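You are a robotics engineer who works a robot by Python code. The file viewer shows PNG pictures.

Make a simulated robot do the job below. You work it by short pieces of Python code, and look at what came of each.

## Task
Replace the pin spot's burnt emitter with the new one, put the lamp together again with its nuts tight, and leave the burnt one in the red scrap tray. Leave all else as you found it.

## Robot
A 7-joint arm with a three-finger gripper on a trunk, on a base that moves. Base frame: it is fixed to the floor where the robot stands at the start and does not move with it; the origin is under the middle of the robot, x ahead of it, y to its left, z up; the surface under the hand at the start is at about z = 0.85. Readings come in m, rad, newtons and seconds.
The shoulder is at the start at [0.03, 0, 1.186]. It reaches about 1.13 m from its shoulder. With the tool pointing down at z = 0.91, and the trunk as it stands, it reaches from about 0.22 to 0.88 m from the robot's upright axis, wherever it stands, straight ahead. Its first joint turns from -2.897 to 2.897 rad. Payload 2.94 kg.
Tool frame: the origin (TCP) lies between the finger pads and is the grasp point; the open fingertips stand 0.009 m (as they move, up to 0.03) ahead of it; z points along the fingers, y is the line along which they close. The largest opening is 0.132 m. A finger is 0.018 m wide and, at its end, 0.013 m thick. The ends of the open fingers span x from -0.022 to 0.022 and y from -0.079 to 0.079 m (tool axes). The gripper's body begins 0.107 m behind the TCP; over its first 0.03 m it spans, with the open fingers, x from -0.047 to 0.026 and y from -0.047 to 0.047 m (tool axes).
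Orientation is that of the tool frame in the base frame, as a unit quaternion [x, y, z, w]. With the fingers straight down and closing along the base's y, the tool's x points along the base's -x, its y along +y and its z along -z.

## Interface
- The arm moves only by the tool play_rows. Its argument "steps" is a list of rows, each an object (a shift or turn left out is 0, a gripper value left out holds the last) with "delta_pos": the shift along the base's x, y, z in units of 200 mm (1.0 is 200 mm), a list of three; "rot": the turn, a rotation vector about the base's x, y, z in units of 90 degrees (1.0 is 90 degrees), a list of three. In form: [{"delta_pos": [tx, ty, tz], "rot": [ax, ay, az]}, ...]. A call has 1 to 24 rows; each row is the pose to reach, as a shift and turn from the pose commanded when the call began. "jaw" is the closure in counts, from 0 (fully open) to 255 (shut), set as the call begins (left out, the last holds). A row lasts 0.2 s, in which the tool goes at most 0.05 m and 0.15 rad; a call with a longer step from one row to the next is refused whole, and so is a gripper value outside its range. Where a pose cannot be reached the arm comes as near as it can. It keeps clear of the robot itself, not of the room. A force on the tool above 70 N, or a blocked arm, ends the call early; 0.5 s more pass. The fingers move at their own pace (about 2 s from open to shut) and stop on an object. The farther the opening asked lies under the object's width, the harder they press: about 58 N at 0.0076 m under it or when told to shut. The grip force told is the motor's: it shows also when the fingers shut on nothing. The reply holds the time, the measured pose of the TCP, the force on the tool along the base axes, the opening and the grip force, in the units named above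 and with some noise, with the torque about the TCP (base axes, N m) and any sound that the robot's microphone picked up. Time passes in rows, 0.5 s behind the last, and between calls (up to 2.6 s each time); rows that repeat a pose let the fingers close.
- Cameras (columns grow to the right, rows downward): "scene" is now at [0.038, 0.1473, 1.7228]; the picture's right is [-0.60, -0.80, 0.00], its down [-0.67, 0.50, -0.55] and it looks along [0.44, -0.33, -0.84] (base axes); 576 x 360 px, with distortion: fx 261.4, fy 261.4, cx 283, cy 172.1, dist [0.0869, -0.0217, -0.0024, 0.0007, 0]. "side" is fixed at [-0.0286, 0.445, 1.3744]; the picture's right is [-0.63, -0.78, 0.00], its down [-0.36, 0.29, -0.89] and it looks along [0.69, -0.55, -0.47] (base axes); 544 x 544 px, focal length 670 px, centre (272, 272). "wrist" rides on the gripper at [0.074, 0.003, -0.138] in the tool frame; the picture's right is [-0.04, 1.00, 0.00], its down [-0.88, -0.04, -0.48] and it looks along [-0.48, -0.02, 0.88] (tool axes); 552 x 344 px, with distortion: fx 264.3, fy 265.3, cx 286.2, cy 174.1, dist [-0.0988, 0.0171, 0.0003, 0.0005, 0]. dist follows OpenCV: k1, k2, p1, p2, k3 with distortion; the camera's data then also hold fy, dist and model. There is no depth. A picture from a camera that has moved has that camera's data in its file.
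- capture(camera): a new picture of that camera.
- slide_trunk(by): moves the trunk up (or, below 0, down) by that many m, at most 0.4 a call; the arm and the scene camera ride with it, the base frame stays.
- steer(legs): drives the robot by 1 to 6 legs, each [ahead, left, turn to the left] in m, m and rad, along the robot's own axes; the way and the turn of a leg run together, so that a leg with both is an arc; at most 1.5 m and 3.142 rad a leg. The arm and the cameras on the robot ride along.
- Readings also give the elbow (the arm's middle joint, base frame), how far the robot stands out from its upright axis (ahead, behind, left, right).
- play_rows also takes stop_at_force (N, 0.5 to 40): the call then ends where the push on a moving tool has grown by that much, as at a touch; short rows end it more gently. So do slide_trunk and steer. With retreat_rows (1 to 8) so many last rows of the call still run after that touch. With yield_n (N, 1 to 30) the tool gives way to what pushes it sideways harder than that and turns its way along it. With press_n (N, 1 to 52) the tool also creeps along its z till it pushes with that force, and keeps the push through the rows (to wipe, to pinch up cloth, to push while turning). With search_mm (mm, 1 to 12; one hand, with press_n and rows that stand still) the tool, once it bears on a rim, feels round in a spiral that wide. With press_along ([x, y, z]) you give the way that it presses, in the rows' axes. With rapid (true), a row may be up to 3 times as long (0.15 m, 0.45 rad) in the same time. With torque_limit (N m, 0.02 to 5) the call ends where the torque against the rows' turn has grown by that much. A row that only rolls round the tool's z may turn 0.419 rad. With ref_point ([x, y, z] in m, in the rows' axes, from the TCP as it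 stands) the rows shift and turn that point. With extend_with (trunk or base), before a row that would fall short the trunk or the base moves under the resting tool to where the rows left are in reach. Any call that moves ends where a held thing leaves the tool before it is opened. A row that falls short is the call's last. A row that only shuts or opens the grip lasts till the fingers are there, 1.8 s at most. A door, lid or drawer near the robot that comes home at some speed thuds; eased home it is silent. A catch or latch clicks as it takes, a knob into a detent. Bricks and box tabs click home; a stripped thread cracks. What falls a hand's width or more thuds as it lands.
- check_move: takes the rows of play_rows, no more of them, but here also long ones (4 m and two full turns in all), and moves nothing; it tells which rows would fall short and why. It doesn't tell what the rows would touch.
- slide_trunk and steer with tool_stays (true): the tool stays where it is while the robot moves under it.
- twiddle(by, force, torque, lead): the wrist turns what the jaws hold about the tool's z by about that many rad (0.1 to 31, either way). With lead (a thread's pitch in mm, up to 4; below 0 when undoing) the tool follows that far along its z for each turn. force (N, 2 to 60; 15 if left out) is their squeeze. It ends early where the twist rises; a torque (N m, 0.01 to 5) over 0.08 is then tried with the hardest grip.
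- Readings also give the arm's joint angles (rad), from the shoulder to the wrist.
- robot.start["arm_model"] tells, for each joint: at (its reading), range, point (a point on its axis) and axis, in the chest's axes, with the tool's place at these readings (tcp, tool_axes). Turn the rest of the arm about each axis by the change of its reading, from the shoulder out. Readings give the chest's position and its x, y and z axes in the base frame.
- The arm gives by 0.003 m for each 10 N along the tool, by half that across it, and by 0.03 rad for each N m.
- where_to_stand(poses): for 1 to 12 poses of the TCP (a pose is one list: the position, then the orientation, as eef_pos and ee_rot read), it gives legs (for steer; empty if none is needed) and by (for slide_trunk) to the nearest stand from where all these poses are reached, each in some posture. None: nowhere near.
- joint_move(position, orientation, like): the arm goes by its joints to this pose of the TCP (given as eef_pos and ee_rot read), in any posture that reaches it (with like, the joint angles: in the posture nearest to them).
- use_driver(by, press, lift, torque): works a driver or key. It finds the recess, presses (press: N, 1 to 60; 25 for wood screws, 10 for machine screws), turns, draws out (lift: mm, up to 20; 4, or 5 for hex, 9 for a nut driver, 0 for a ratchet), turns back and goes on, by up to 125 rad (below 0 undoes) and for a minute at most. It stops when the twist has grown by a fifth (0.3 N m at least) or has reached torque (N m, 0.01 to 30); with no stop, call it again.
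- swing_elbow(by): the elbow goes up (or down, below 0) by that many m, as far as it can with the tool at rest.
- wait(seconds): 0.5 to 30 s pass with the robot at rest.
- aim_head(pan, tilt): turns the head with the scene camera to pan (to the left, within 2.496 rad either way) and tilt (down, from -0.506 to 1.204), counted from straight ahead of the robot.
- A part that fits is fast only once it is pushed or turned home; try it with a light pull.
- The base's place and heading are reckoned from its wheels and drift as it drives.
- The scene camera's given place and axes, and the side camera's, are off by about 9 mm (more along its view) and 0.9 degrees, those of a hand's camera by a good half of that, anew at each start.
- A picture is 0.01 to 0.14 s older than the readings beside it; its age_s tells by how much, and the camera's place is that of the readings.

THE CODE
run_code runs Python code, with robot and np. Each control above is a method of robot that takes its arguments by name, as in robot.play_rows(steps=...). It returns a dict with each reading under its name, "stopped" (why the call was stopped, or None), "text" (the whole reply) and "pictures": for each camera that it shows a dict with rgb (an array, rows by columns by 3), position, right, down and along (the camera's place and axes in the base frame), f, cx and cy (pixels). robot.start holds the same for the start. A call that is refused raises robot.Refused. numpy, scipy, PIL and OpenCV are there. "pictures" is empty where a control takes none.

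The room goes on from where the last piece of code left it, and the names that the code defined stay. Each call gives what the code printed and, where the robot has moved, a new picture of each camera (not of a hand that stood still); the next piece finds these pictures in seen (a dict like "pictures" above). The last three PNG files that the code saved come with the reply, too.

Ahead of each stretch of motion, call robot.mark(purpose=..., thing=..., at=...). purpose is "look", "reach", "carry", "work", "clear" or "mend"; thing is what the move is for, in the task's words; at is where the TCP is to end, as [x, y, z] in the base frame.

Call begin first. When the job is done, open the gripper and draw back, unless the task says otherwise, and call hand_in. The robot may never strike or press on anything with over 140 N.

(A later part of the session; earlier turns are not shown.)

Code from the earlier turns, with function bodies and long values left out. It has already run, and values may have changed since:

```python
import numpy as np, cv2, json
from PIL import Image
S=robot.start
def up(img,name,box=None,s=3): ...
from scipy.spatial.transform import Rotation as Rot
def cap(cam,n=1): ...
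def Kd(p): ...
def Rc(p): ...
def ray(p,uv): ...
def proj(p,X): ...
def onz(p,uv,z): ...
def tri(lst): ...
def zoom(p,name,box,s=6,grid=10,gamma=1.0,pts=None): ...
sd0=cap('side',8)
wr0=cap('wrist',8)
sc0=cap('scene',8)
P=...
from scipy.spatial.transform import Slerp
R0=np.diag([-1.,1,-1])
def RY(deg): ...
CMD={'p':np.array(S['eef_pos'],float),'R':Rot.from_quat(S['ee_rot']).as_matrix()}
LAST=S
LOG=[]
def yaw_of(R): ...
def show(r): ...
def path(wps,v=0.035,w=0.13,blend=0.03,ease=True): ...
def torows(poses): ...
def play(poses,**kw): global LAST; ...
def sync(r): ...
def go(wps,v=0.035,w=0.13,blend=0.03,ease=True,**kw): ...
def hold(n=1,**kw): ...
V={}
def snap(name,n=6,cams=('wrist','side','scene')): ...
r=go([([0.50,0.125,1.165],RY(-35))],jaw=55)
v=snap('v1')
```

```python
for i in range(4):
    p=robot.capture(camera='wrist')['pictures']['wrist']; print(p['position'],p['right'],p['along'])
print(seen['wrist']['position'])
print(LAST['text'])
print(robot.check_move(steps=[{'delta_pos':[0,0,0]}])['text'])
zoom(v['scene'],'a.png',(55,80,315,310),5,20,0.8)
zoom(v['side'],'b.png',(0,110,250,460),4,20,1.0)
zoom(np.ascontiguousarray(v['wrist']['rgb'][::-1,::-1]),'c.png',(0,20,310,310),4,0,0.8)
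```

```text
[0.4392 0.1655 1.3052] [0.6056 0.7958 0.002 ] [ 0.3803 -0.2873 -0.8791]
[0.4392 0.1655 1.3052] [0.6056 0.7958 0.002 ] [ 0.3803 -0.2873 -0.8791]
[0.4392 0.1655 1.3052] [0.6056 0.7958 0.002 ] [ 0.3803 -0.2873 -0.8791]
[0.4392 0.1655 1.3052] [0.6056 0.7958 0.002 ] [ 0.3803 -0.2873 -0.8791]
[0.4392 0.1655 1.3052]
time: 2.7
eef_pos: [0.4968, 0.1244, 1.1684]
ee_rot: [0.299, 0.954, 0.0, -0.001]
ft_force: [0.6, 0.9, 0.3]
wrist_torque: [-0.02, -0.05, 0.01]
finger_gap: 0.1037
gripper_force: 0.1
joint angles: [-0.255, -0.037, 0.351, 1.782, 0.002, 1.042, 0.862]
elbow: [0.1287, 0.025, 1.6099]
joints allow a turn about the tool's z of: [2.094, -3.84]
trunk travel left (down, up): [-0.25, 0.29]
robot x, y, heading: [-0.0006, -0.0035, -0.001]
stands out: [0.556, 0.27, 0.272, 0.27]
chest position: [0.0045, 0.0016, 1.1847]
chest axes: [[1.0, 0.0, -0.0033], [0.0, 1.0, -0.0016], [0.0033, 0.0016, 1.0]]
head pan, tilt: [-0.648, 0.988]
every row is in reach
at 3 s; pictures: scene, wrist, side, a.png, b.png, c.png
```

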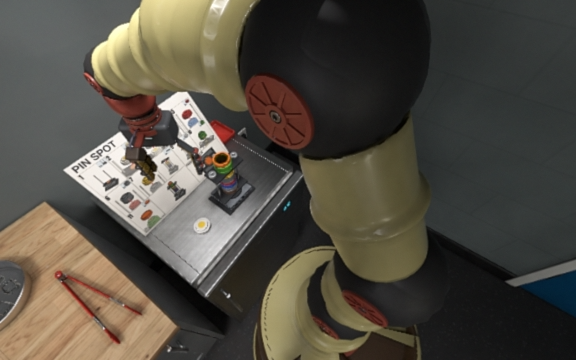

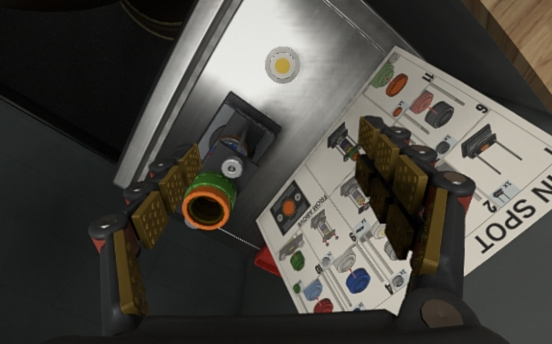

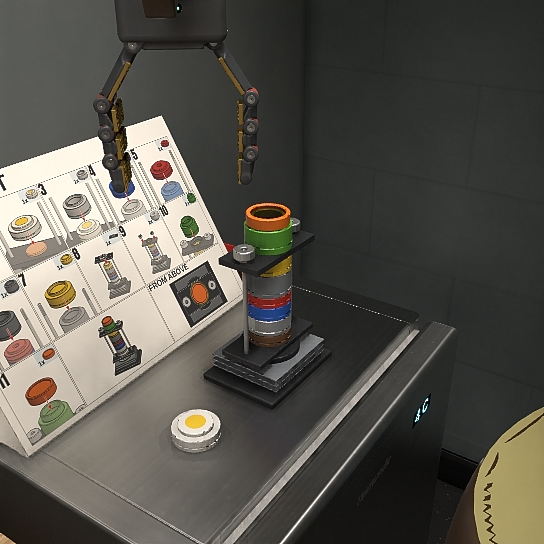

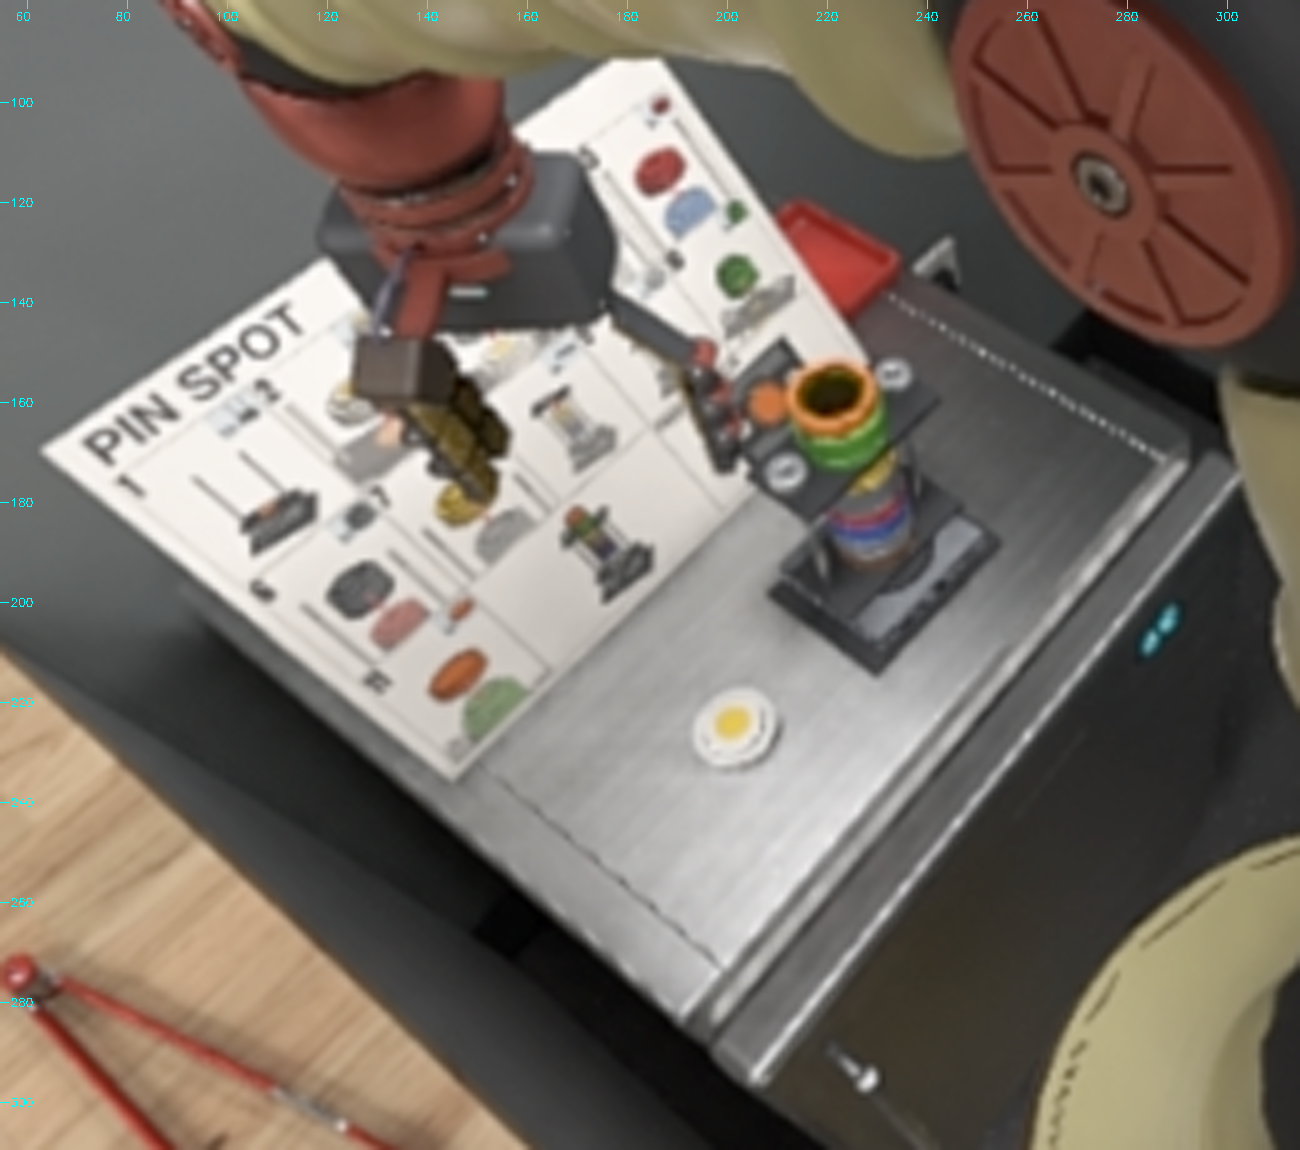

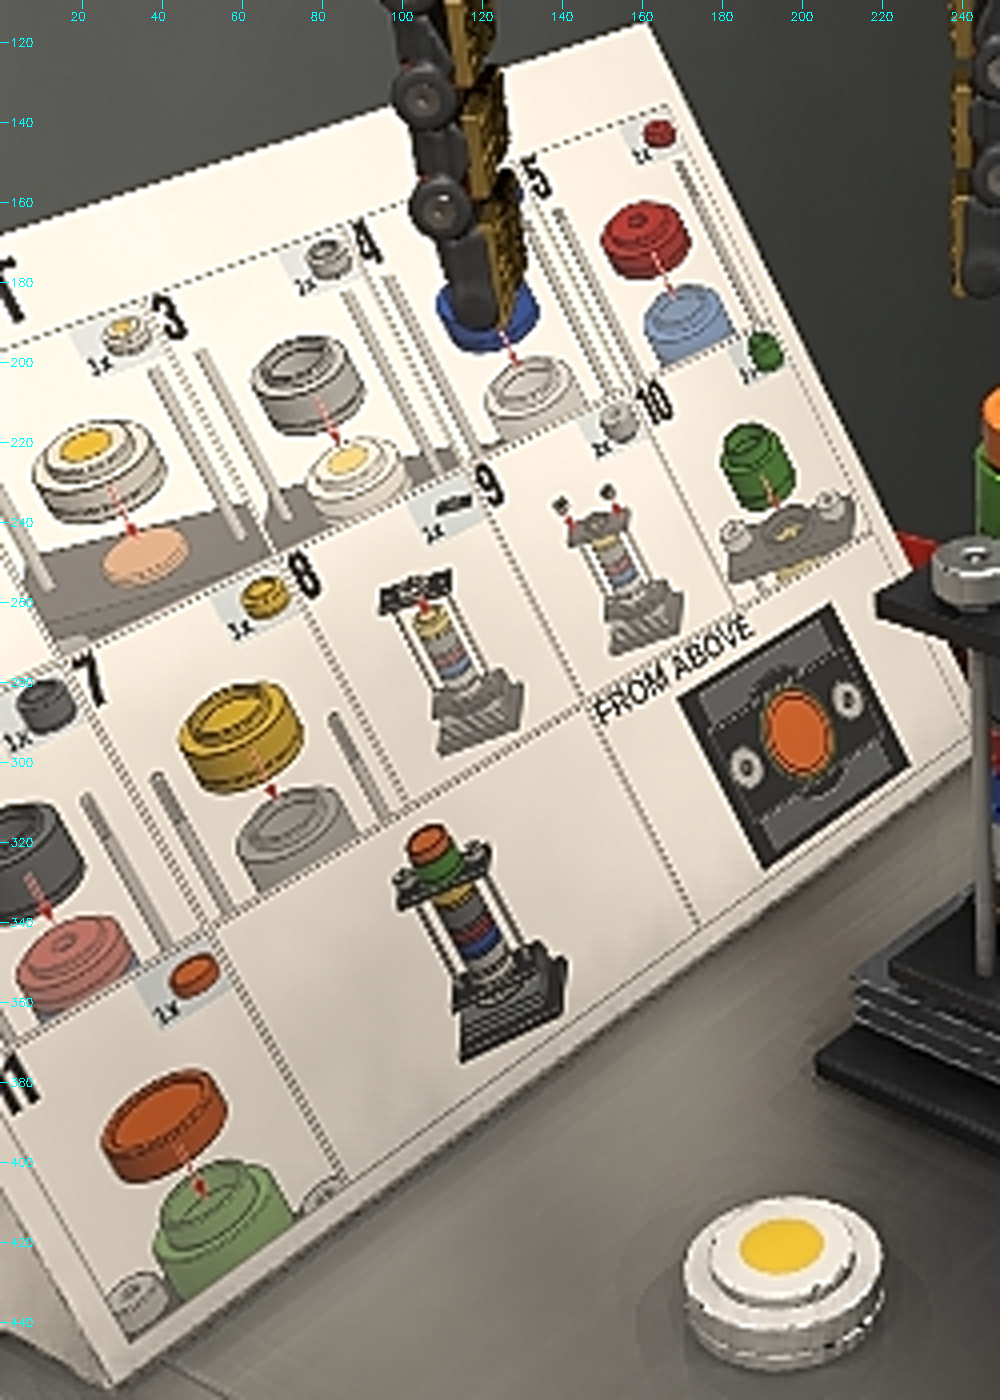

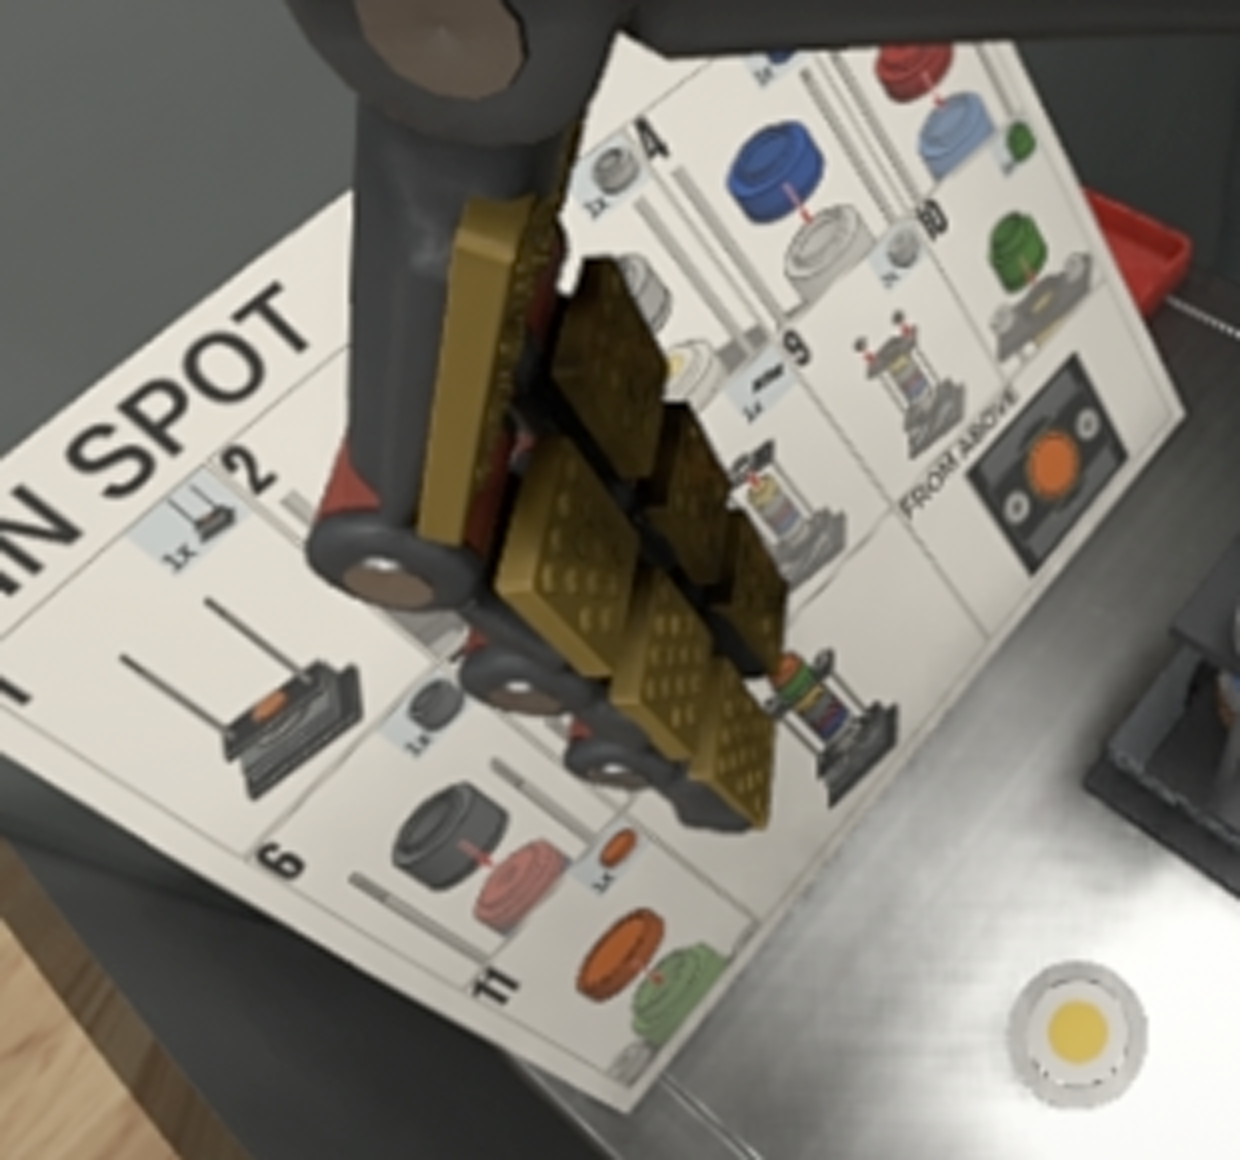

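```python
for i in range(3):
    r=robot.wait(seconds=0.5); show(r); print(r['ee_rot'],r['joint angles'],r['chest position'])
    p=robot.capture(camera='wrist')['pictures']['wrist']; print(p['position'],p['right'],p['along'])
```

```text
t 3.2 pos [0.4971 0.1244 1.1683] err mm [-2.9 -0.6  3.3] yaw -34.8 tilt [-0.0019  0.0006] F [-0.5, 0.0, 0.0] T [0.02, 0.0, -0.04] gap 0.1037 gf 0.0 stopped None
  | mean force: [-0.09, -0.03, 0.06]
[0.299, 0.954, 0.0, -0.001] [-0.255, -0.035, 0.351, 1.782, 0.002, 1.042, 0.86] [0.0047, 0.0017, 1.1846]
[0.4396 0.1655 1.3051] [0.6056 0.7958 0.0014] [ 0.3797 -0.2875 -0.8793]
t 3.7 pos [0.4971 0.1244 1.1683] err mm [-2.9 -0.6  3.3] yaw -34.8 tilt [-0.0019  0.0006] F [-0.5, 0.5, 0.3] T [-0.02, -0.03, 0.0] gap 0.1037 gf 0.0 stopped None
  | mean force: [-0.4, 0.01, 0.34]
[0.299, 0.954, 0.0, -0.001] [-0.255, -0.037, 0.351, 1.782, 0.002, 1.042, 0.86] [0.0047, 0.0017, 1.1846]
[0.4396 0.1656 1.3051] [0.6056 0.7958 0.0015] [ 0.3798 -0.2874 -0.8793]
t 4.2 pos [0.4971 0.1244 1.1683] err mm [-2.9 -0.6  3.3] yaw -34.8 tilt [-0.0019  0.0006] F [0.0, 0.1, 0.4] T [0.03, 0.03, -0.02] gap 0.1037 gf 0.0 stopped None
  | mean force: [-0.41, 0.28, -0.25]
[0.299, 0.954, 0.0, -0.001] [-0.255, -0.037, 0.351, 1.782, 0.002, 1.042, 0.86] [0.0046, 0.0017, 1.1846]
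[0.4395 0.1656 1.3051] [0.6056 0.7958 0.0015] [ 0.3798 -0.2874 -0.8793]
at 4 s; pictures: scene, wrist, side
```

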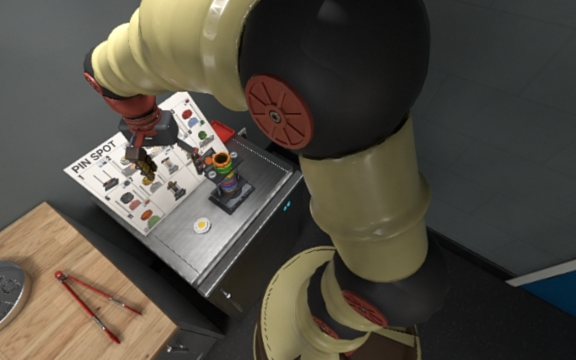

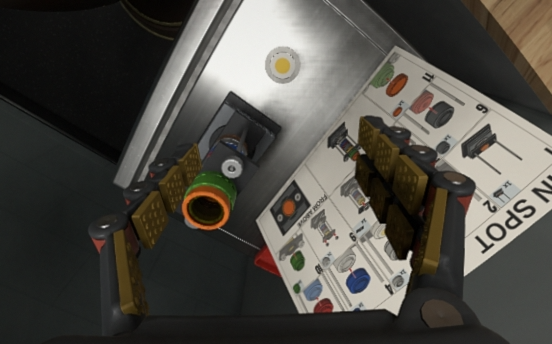

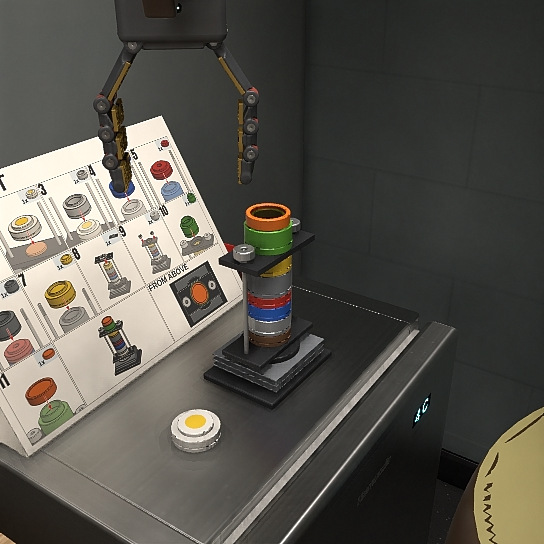

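```python
v=snap('v1')
w1=v['wrist']
zoom(w1,'a.png',(160,30,320,245),6,10,0.6)
print('nut',tri([(wr0,(81,173.5)),(w1,(232,168.5))]))
print('emit',tri([(wr0,(224.3,85.3)),(w1,(282.3,65.3))]))
print('orange',tri([(wr0,(19,204)),(w1,(205.7,210))]),tri([(sd0,(268,211)),(w1,(205.7,210))]))
print('sheetL',tri([(wr0,(340,135.5)),(w1,(395,46))]))
print('baseFL',tri([(wr0,(158.3,73.8)),(w1,(231,91.5))]))
print('baseBL',tri([(wr0,(191.5,140)),(w1,(280.5,127.5))]))
```

```text
nut (array([0.508 , 0.0394, 1.0502]), [np.float64(0.000364622850879026), np.float64(0.00036462285087902034)])
emit (array([0.4698, 0.1363, 0.8936]), [np.float64(0.000182504793508909), np.float64(0.00018250479350903688)])
orange (array([ 0.5199, -0.0042,  1.077 ]), [np.float64(0.0005852019202596866), np.float64(0.0005852019202597612)]) (array([0.5179, 0.0081, 1.0868]), [np.float64(0.004207566487369009), np.float64(0.004207566487368935)])
sheetL (array([0.549 , 0.2881, 0.8791]), [np.float64(8.294125295371306e-05), np.float64(8.29412529536453e-05)])
baseFL (array([0.452 , 0.0457, 0.8761]), [np.float64(0.00017406288641460846), np.float64(0.00017406288641463687)])
baseBL (array([0.5488, 0.0707, 0.8718]), [np.float64(0.00021924621655300454), np.float64(0.00021924621655283784)])
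at 4 s; pictures: a.png
```

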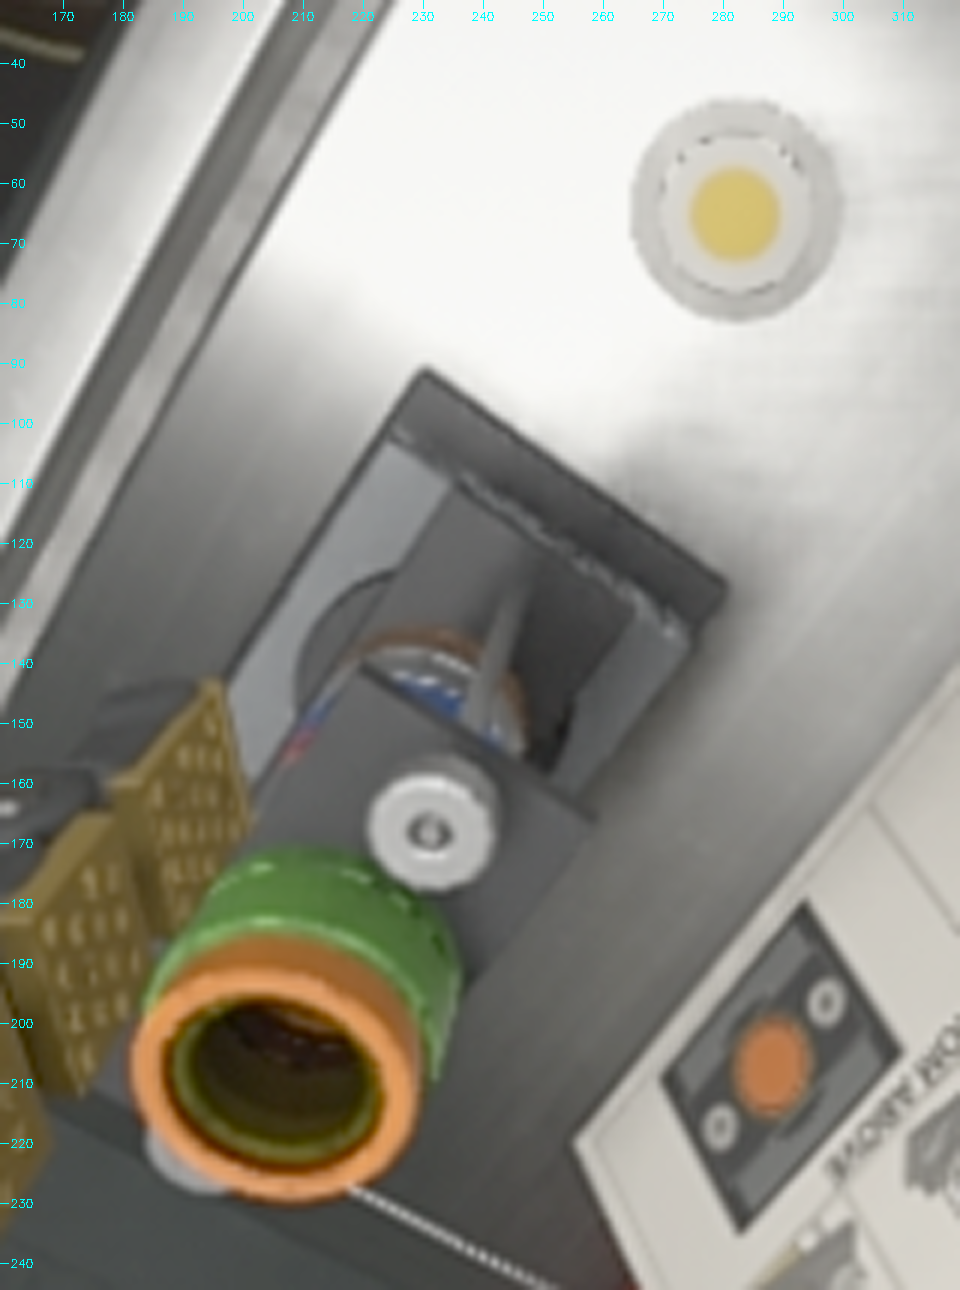

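```python
r=go([([0.522,-0.003,1.135],RY(-75.5))],jaw=110)
v=snap('v2')
print(v['wrist']['position'],r['ee_rot'])
for k in V:
    rr=V[k]['r']; R=Rot.from_quat(rr['ee_rot']).as_matrix()
    print(k,R.T@(V[k]['wrist']['position']-rr['eef_pos']), Rot.from_matrix(R.T@Rc(V[k]['wrist']).T).as_rotvec())
up(v['wrist']['rgb'],'a.png',None,2.5); zoom(v['side'],'b.png',(180,0,380,420),3.5,20,0.7)
```

```text
t 6.3 pos [ 0.5193 -0.0056  1.1375] err mm [-2.7 -2.6  2.5] yaw -75.3 tilt [ 0.0004 -0.0028] F [-0.3, 0.0, -0.4] T [0.0, -0.01, -0.02] gap 0.0745 gf 0.1 stopped None
  | joints allow a turn about the tool's z of: [1.571, -4.189]
[0.5044 0.0635 1.2744] [0.611, 0.792, -0.001, 0.001]
v0 [ 0.075   0.0012 -0.1374] [-0.3823 -0.4003  1.576 ]
v1 [ 0.0708  0.001  -0.1366] [-0.3861 -0.3997  1.5777]
v2 [ 0.0702  0.0031 -0.1371] [-0.3792 -0.3967  1.5773]
at 6 s; pictures: scene, wrist, side, a.png, b.png
```

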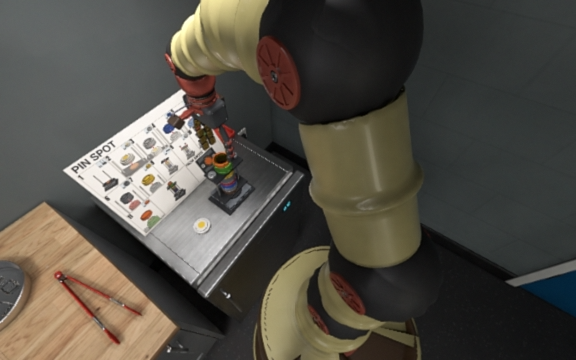

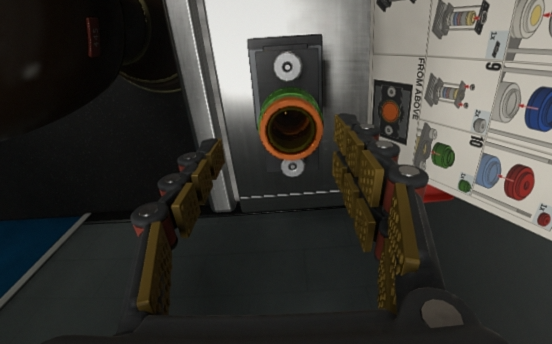

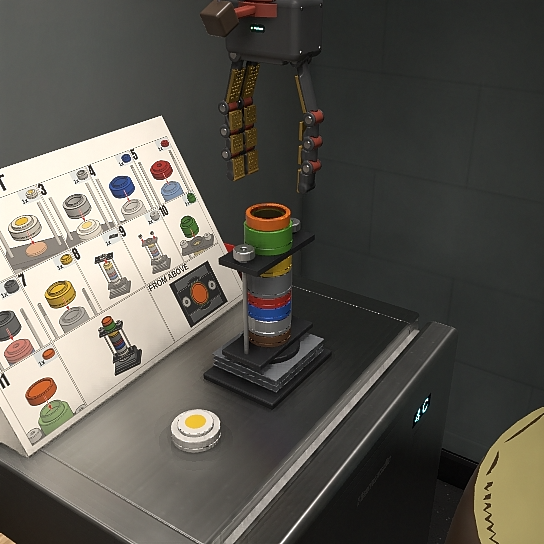

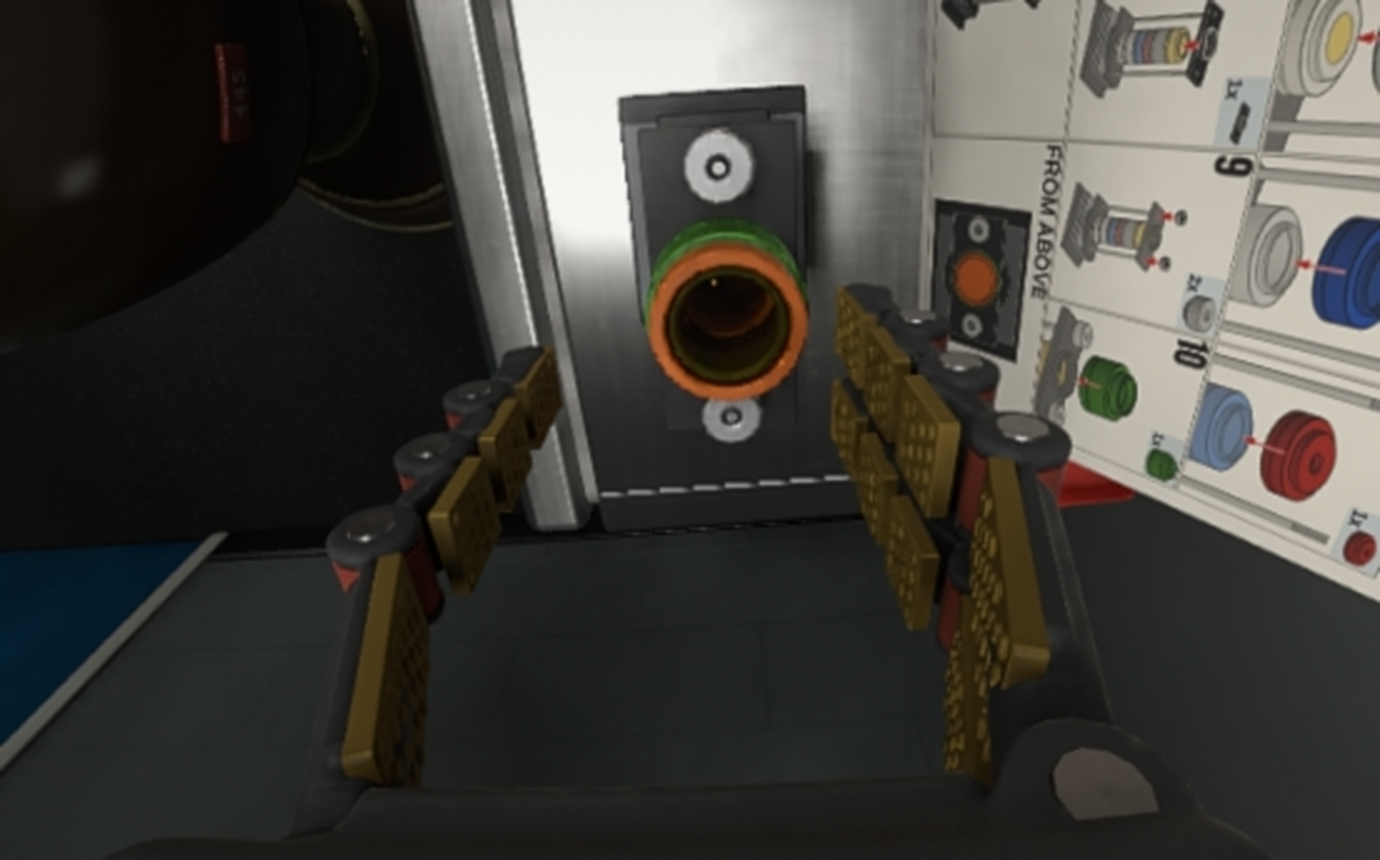

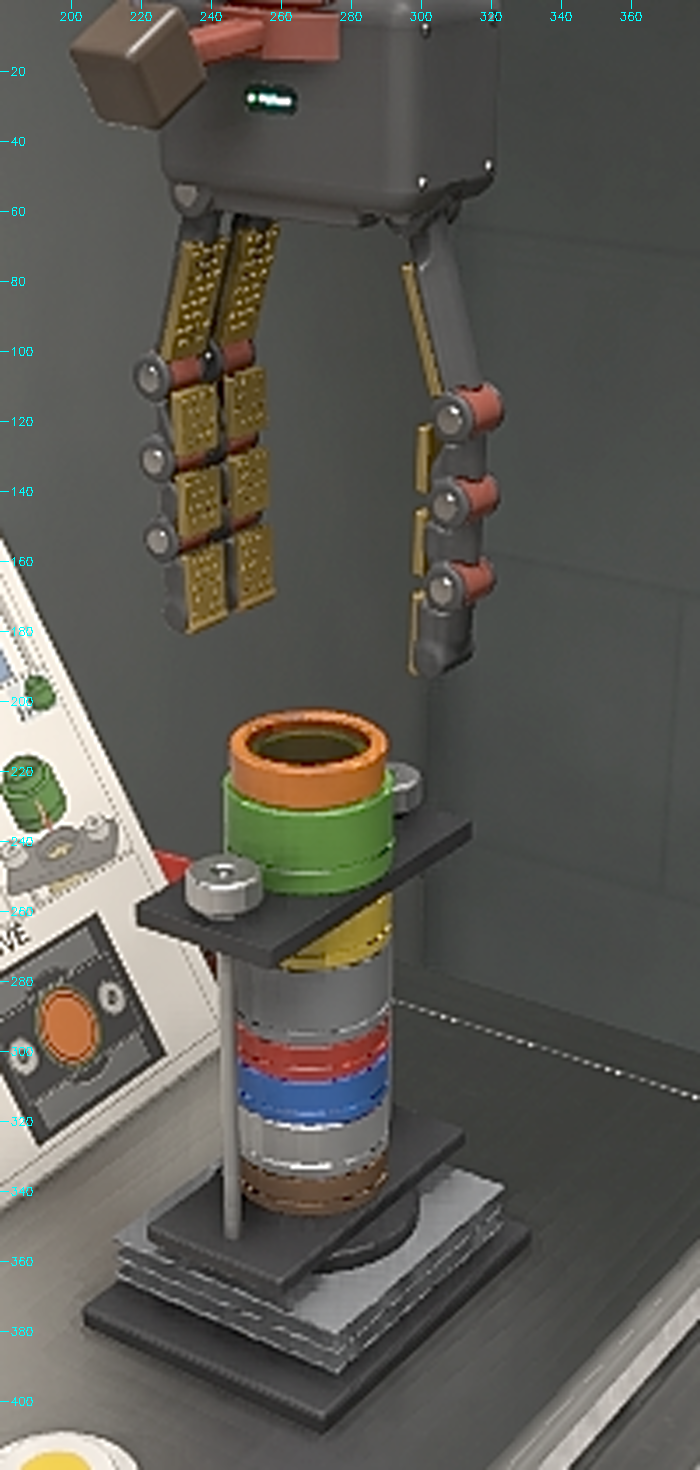

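```python
w2=V['v2']['wrist']; sd=V['v2']['side']
pts=[tri([(wr0,(340,135.5)),(w1,(395,46))])[0],tri([(wr0,(156,221.5)),(w1,(288.3,207.3)),(w2,(390,111))])[0],
tri([(w1,(323,307)),(w2,(519,182))])[0],tri([(w1,(358,280)),(w2,(543,109))])[0],tri([(wr0,(318,173)),(w1,(397,85))])[0]]
pts=np.array(pts);print(pts)
c=pts.mean(0);u,s,vt=np.linalg.svd(pts-c);n=vt[2]*np.sign(vt[2][2]);print(n,s)
e1=np.cross([0,0,1],n);e1/=np.linalg.norm(e1);e2=np.cross(n,e1);print(e1,e2)
O=pts[0]; RES=0.0006
gu,gv=np.meshgrid(np.arange(-0.02,0.46,RES),np.arange(0.34,-0.02,-RES))
G=O+gu[...,None]*e1+gv[...,None]*e2
def rect(p):
    uv=proj(p,G.reshape(-1,3)).reshape(G.shape[:2]+(2,)).astype(np.float32)
    Xc=(G-p['position'])@Rc(p).T
    bad=(Xc[...,2]<0.02)|(np.hypot(Xc[...,0],Xc[...,1])/Xc[...,2]>1.6)
    uv[bad]=-10
    return cv2.remap(p['rgb'],uv[...,0],uv[...,1],cv2.INTER_CUBIC),uv
ims=[rect(p) for p in (sd,wr0,w1,w2)]
Image.fromarray(np.vstack([np.hstack([ims[0][0],ims[1][0]]),np.hstack([ims[2][0],ims[3][0]])])).save('a.png')
```

```text
[[ 0.549   0.2881  0.8791]
 [ 0.6641  0.0014  0.9158]
 [ 0.7613 -0.0086  1.0588]
 [ 0.7405  0.0629  1.0575]
 [ 0.5854  0.253   0.9225]]
[-0.8035 -0.2579  0.5365] [0.357  0.1262 0.0028]
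[ 0.3056 -0.9522  0.    ] [0.5108 0.164  0.8439]
at 6 s; pictures: a.png
```

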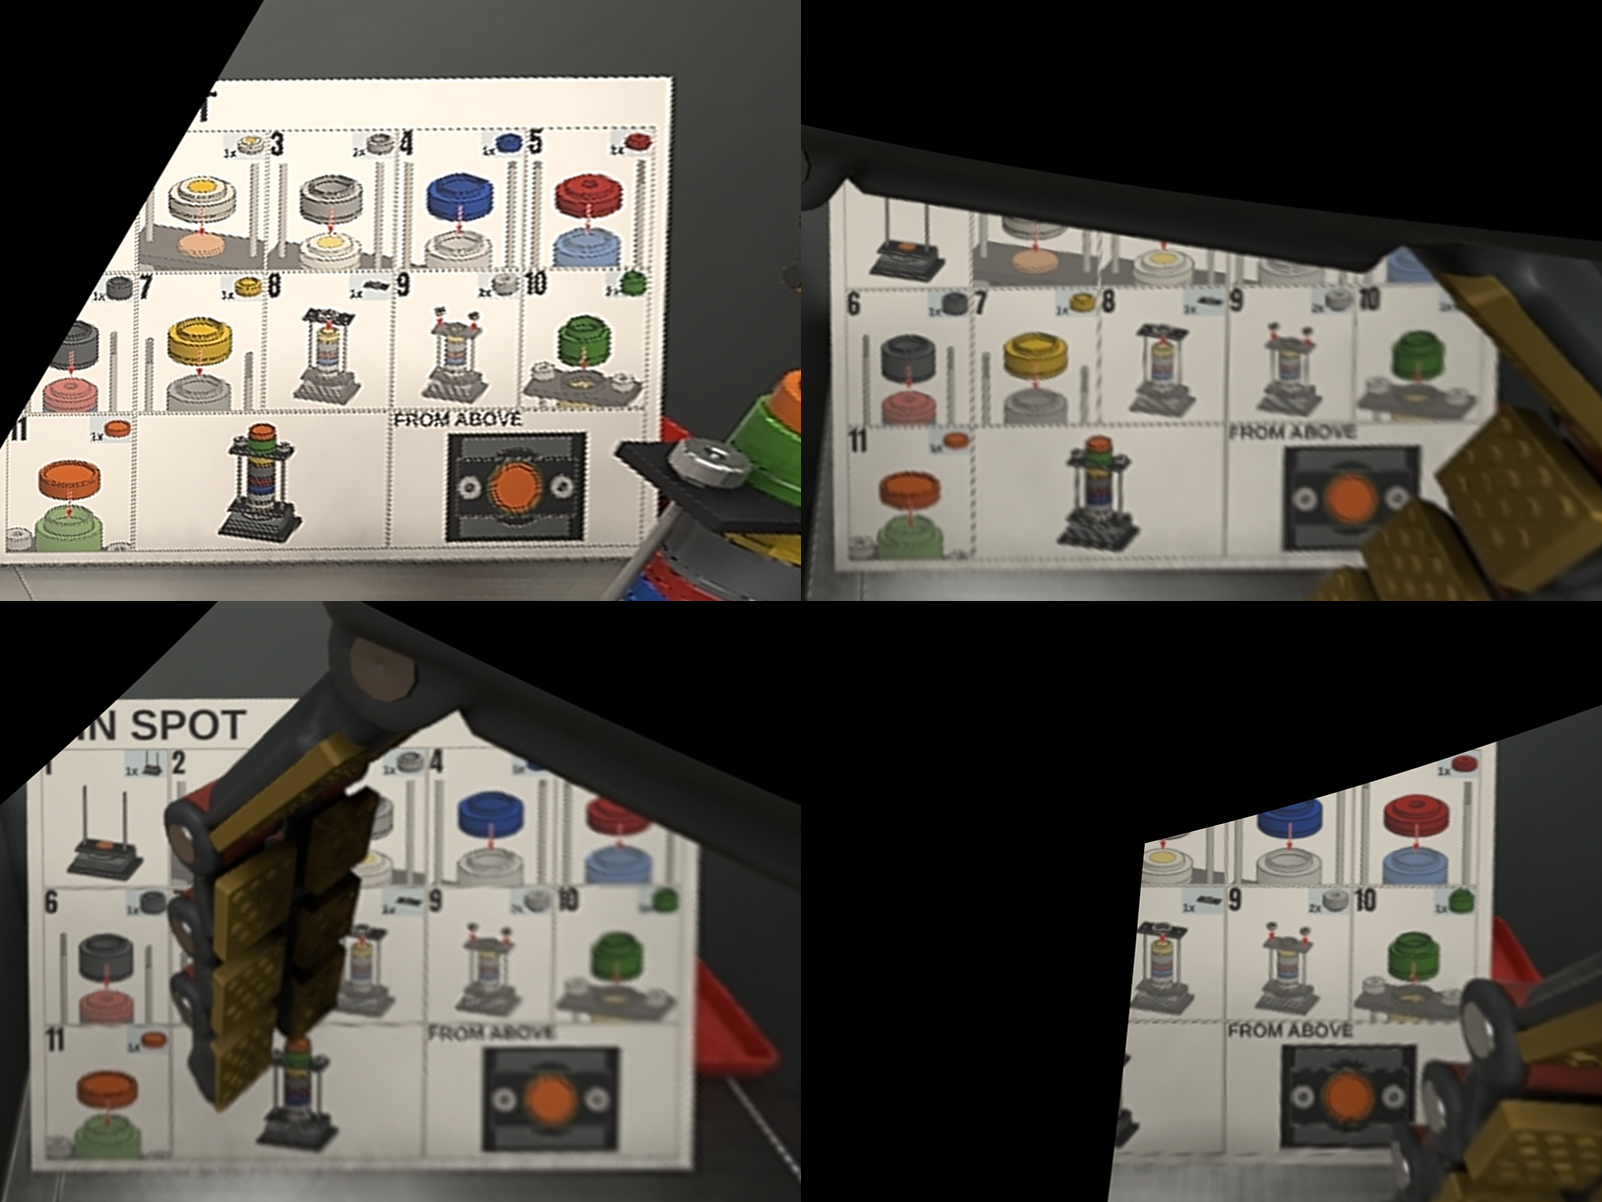

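```python
feats=[(202,195),(330,195),(460,195),(589,195),(330,248),(460,246),(589,246),(199,340),(199,388),(328,322),(328,380),(457,327),(457,380),(585,340),(585,385),(70,482),(70,526),(262,445),(260,520),(517,487),(470,487),(563,487),(420,420),(500,420),(375,288),(505,286),(630,286),(247,288),(117,429),(535,285),(403,285),(275,285),(146,287),(635,145),(505,145),(202,245)]
ref,refuv=ims[0]
def gray(a,s=1.5): return cv2.GaussianBlur(a.astype(np.float32),(0,0),s)
def bil(uv,x,y):
    return np.array([cv2.getRectSubPix(np.ascontiguousarray(uv[...,k]),(1,1),(float(x),float(y)))[0,0] for k in range(2)],float)
def match_sheet(p,off=(32,15),sr=28,thr=0.88,h=24):
    im,uv=rect(p); A=gray(ref,2.0);B=gray(im,1.2); out={}
    for i,(x,y) in enumerate(feats):
        T=A[y-h:y+h+1,x-h:x+h+1]; X,Y=x+off[0],y+off[1]
        x0,y0=max(X-h-sr,0),max(Y-h-sr,0)
        Sx=B[y0:Y+h+sr+1,x0:X+h+sr+1]
        if Sx.shape[0]<=T.shape[0]+2 or Sx.shape[1]<=T.shape[1]+2: continue
        m=cv2.matchTemplate(Sx,T,cv2.TM_CCOEFF_NORMED); j,k=np.unravel_index(m.argmax(),m.shape)
        if m[j,k]<thr or j in(0,m.shape[0]-1) or k in(0,m.shape[1]-1): continue
        dy=.5*(m[j-1,k]-m[j+1,k])/(m[j-1,k]-2*m[j,k]+m[j+1,k]);dx=.5*(m[j,k-1]-m[j,k+1])/(m[j,k-1]-2*m[j,k]+m[j,k+1])
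        xx,yy=x0+k+dx+h,y0+j+dy+h
        if (im[int(yy)-h:int(yy)+h,int(xx)-h:int(xx)+h].max(2)<45).mean()>0.02 and i not in(19,20,21,18): continue
        out[i]=(bil(uv,xx,yy),m[j,k],xx-x,yy-y)
    return out
MS={k:match_sheet(V[k]['wrist']) for k in ('v0','v1','v2')}
for k in MS: print(k,[(i,round(float(m[1]),2),round(float(m[2]),1),round(float(m[3]),1)) for i,m in MS[k].items()])
zoom(w2,'a.png',(120,20,440,260),5,10,0.65)
zoom(sd,'b.png',(205,90,335,285),8,10,0.65)
zoom(V['v1']['side'],'c.png',(85,30,270,200),7,10,0.65)
```

```text
v0 [(7, 0.96, 34.8, 14.6), (8, 0.98, 35.0, 13.6), (10, 0.97, 34.1, 13.1), (11, 0.99, 32.7, 15.1), (12, 0.96, 33.5, 13.6), (13, 0.97, 32.7, 14.6), (14, 0.97, 33.4, 13.9), (15, 0.97, 39.4, 10.5), (16, 0.97, 39.5, 9.3), (18, 0.95, 36.7, 9.4), (19, 0.98, 34.7, 11.6), (20, 0.98, 35.0, 11.3), (22, 0.97, 33.9, 13.0), (23, 0.98, 33.9, 13.0), (24, 0.98, 32.5, 15.6), (25, 0.97, 32.4, 15.4), (27, 0.98, 33.4, 15.6), (28, 0.98, 37.4, 12.1), (29, 0.98, 32.4, 15.5), (30, 0.98, 32.2, 15.6), (31, 0.99, 33.1, 15.8), (32, 0.99, 34.2, 15.7), (35, 0.98, 32.7, 16.7)]
v1 [(2, 0.99, 31.0, 16.6), (5, 0.97, 31.5, 16.0), (6, 0.98, 31.7, 16.7), (11, 0.98, 32.7, 14.5), (12, 0.97, 33.5, 13.0), (13, 0.96, 32.6, 14.8), (14, 0.97, 33.3, 14.0), (15, 0.98, 37.8, 8.8), (16, 0.98, 38.4, 7.7), (18, 0.95, 36.7, 8.8), (19, 0.98, 35.3, 11.3), (20, 0.97, 35.4, 11.1), (21, 0.97, 34.3, 11.7), (22, 0.96, 34.3, 12.6), (23, 0.98, 34.1, 12.8), (24, 0.98, 32.4, 14.8), (25, 0.97, 32.2, 15.1), (26, 0.99, 31.9, 16.0), (28, 0.98, 36.4, 10.5), (29, 0.99, 31.9, 15.3), (30, 0.98, 32.1, 15.1)]
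v2 [(3, 0.98, 26.8, 18.7), (5, 0.96, 29.2, 16.0), (6, 0.98, 27.0, 17.8), (10, 0.98, 33.4, 9.9), (11, 0.98, 30.6, 13.6), (12, 0.97, 31.3, 11.3), (13, 0.97, 28.3, 14.7), (14, 0.97, 28.9, 13.4), (19, 0.97, 31.6, 8.5), (20, 0.99, 32.7, 8.1), (21, 0.99, 30.1, 9.0), (22, 0.97, 32.3, 10.1), (24, 0.98, 31.4, 13.5), (25, 0.98, 29.1, 15.1), (26, 0.99, 27.0, 16.8), (29, 0.98, 28.7, 15.7)]
at 6 s; pictures: a.png, b.png, c.png
```

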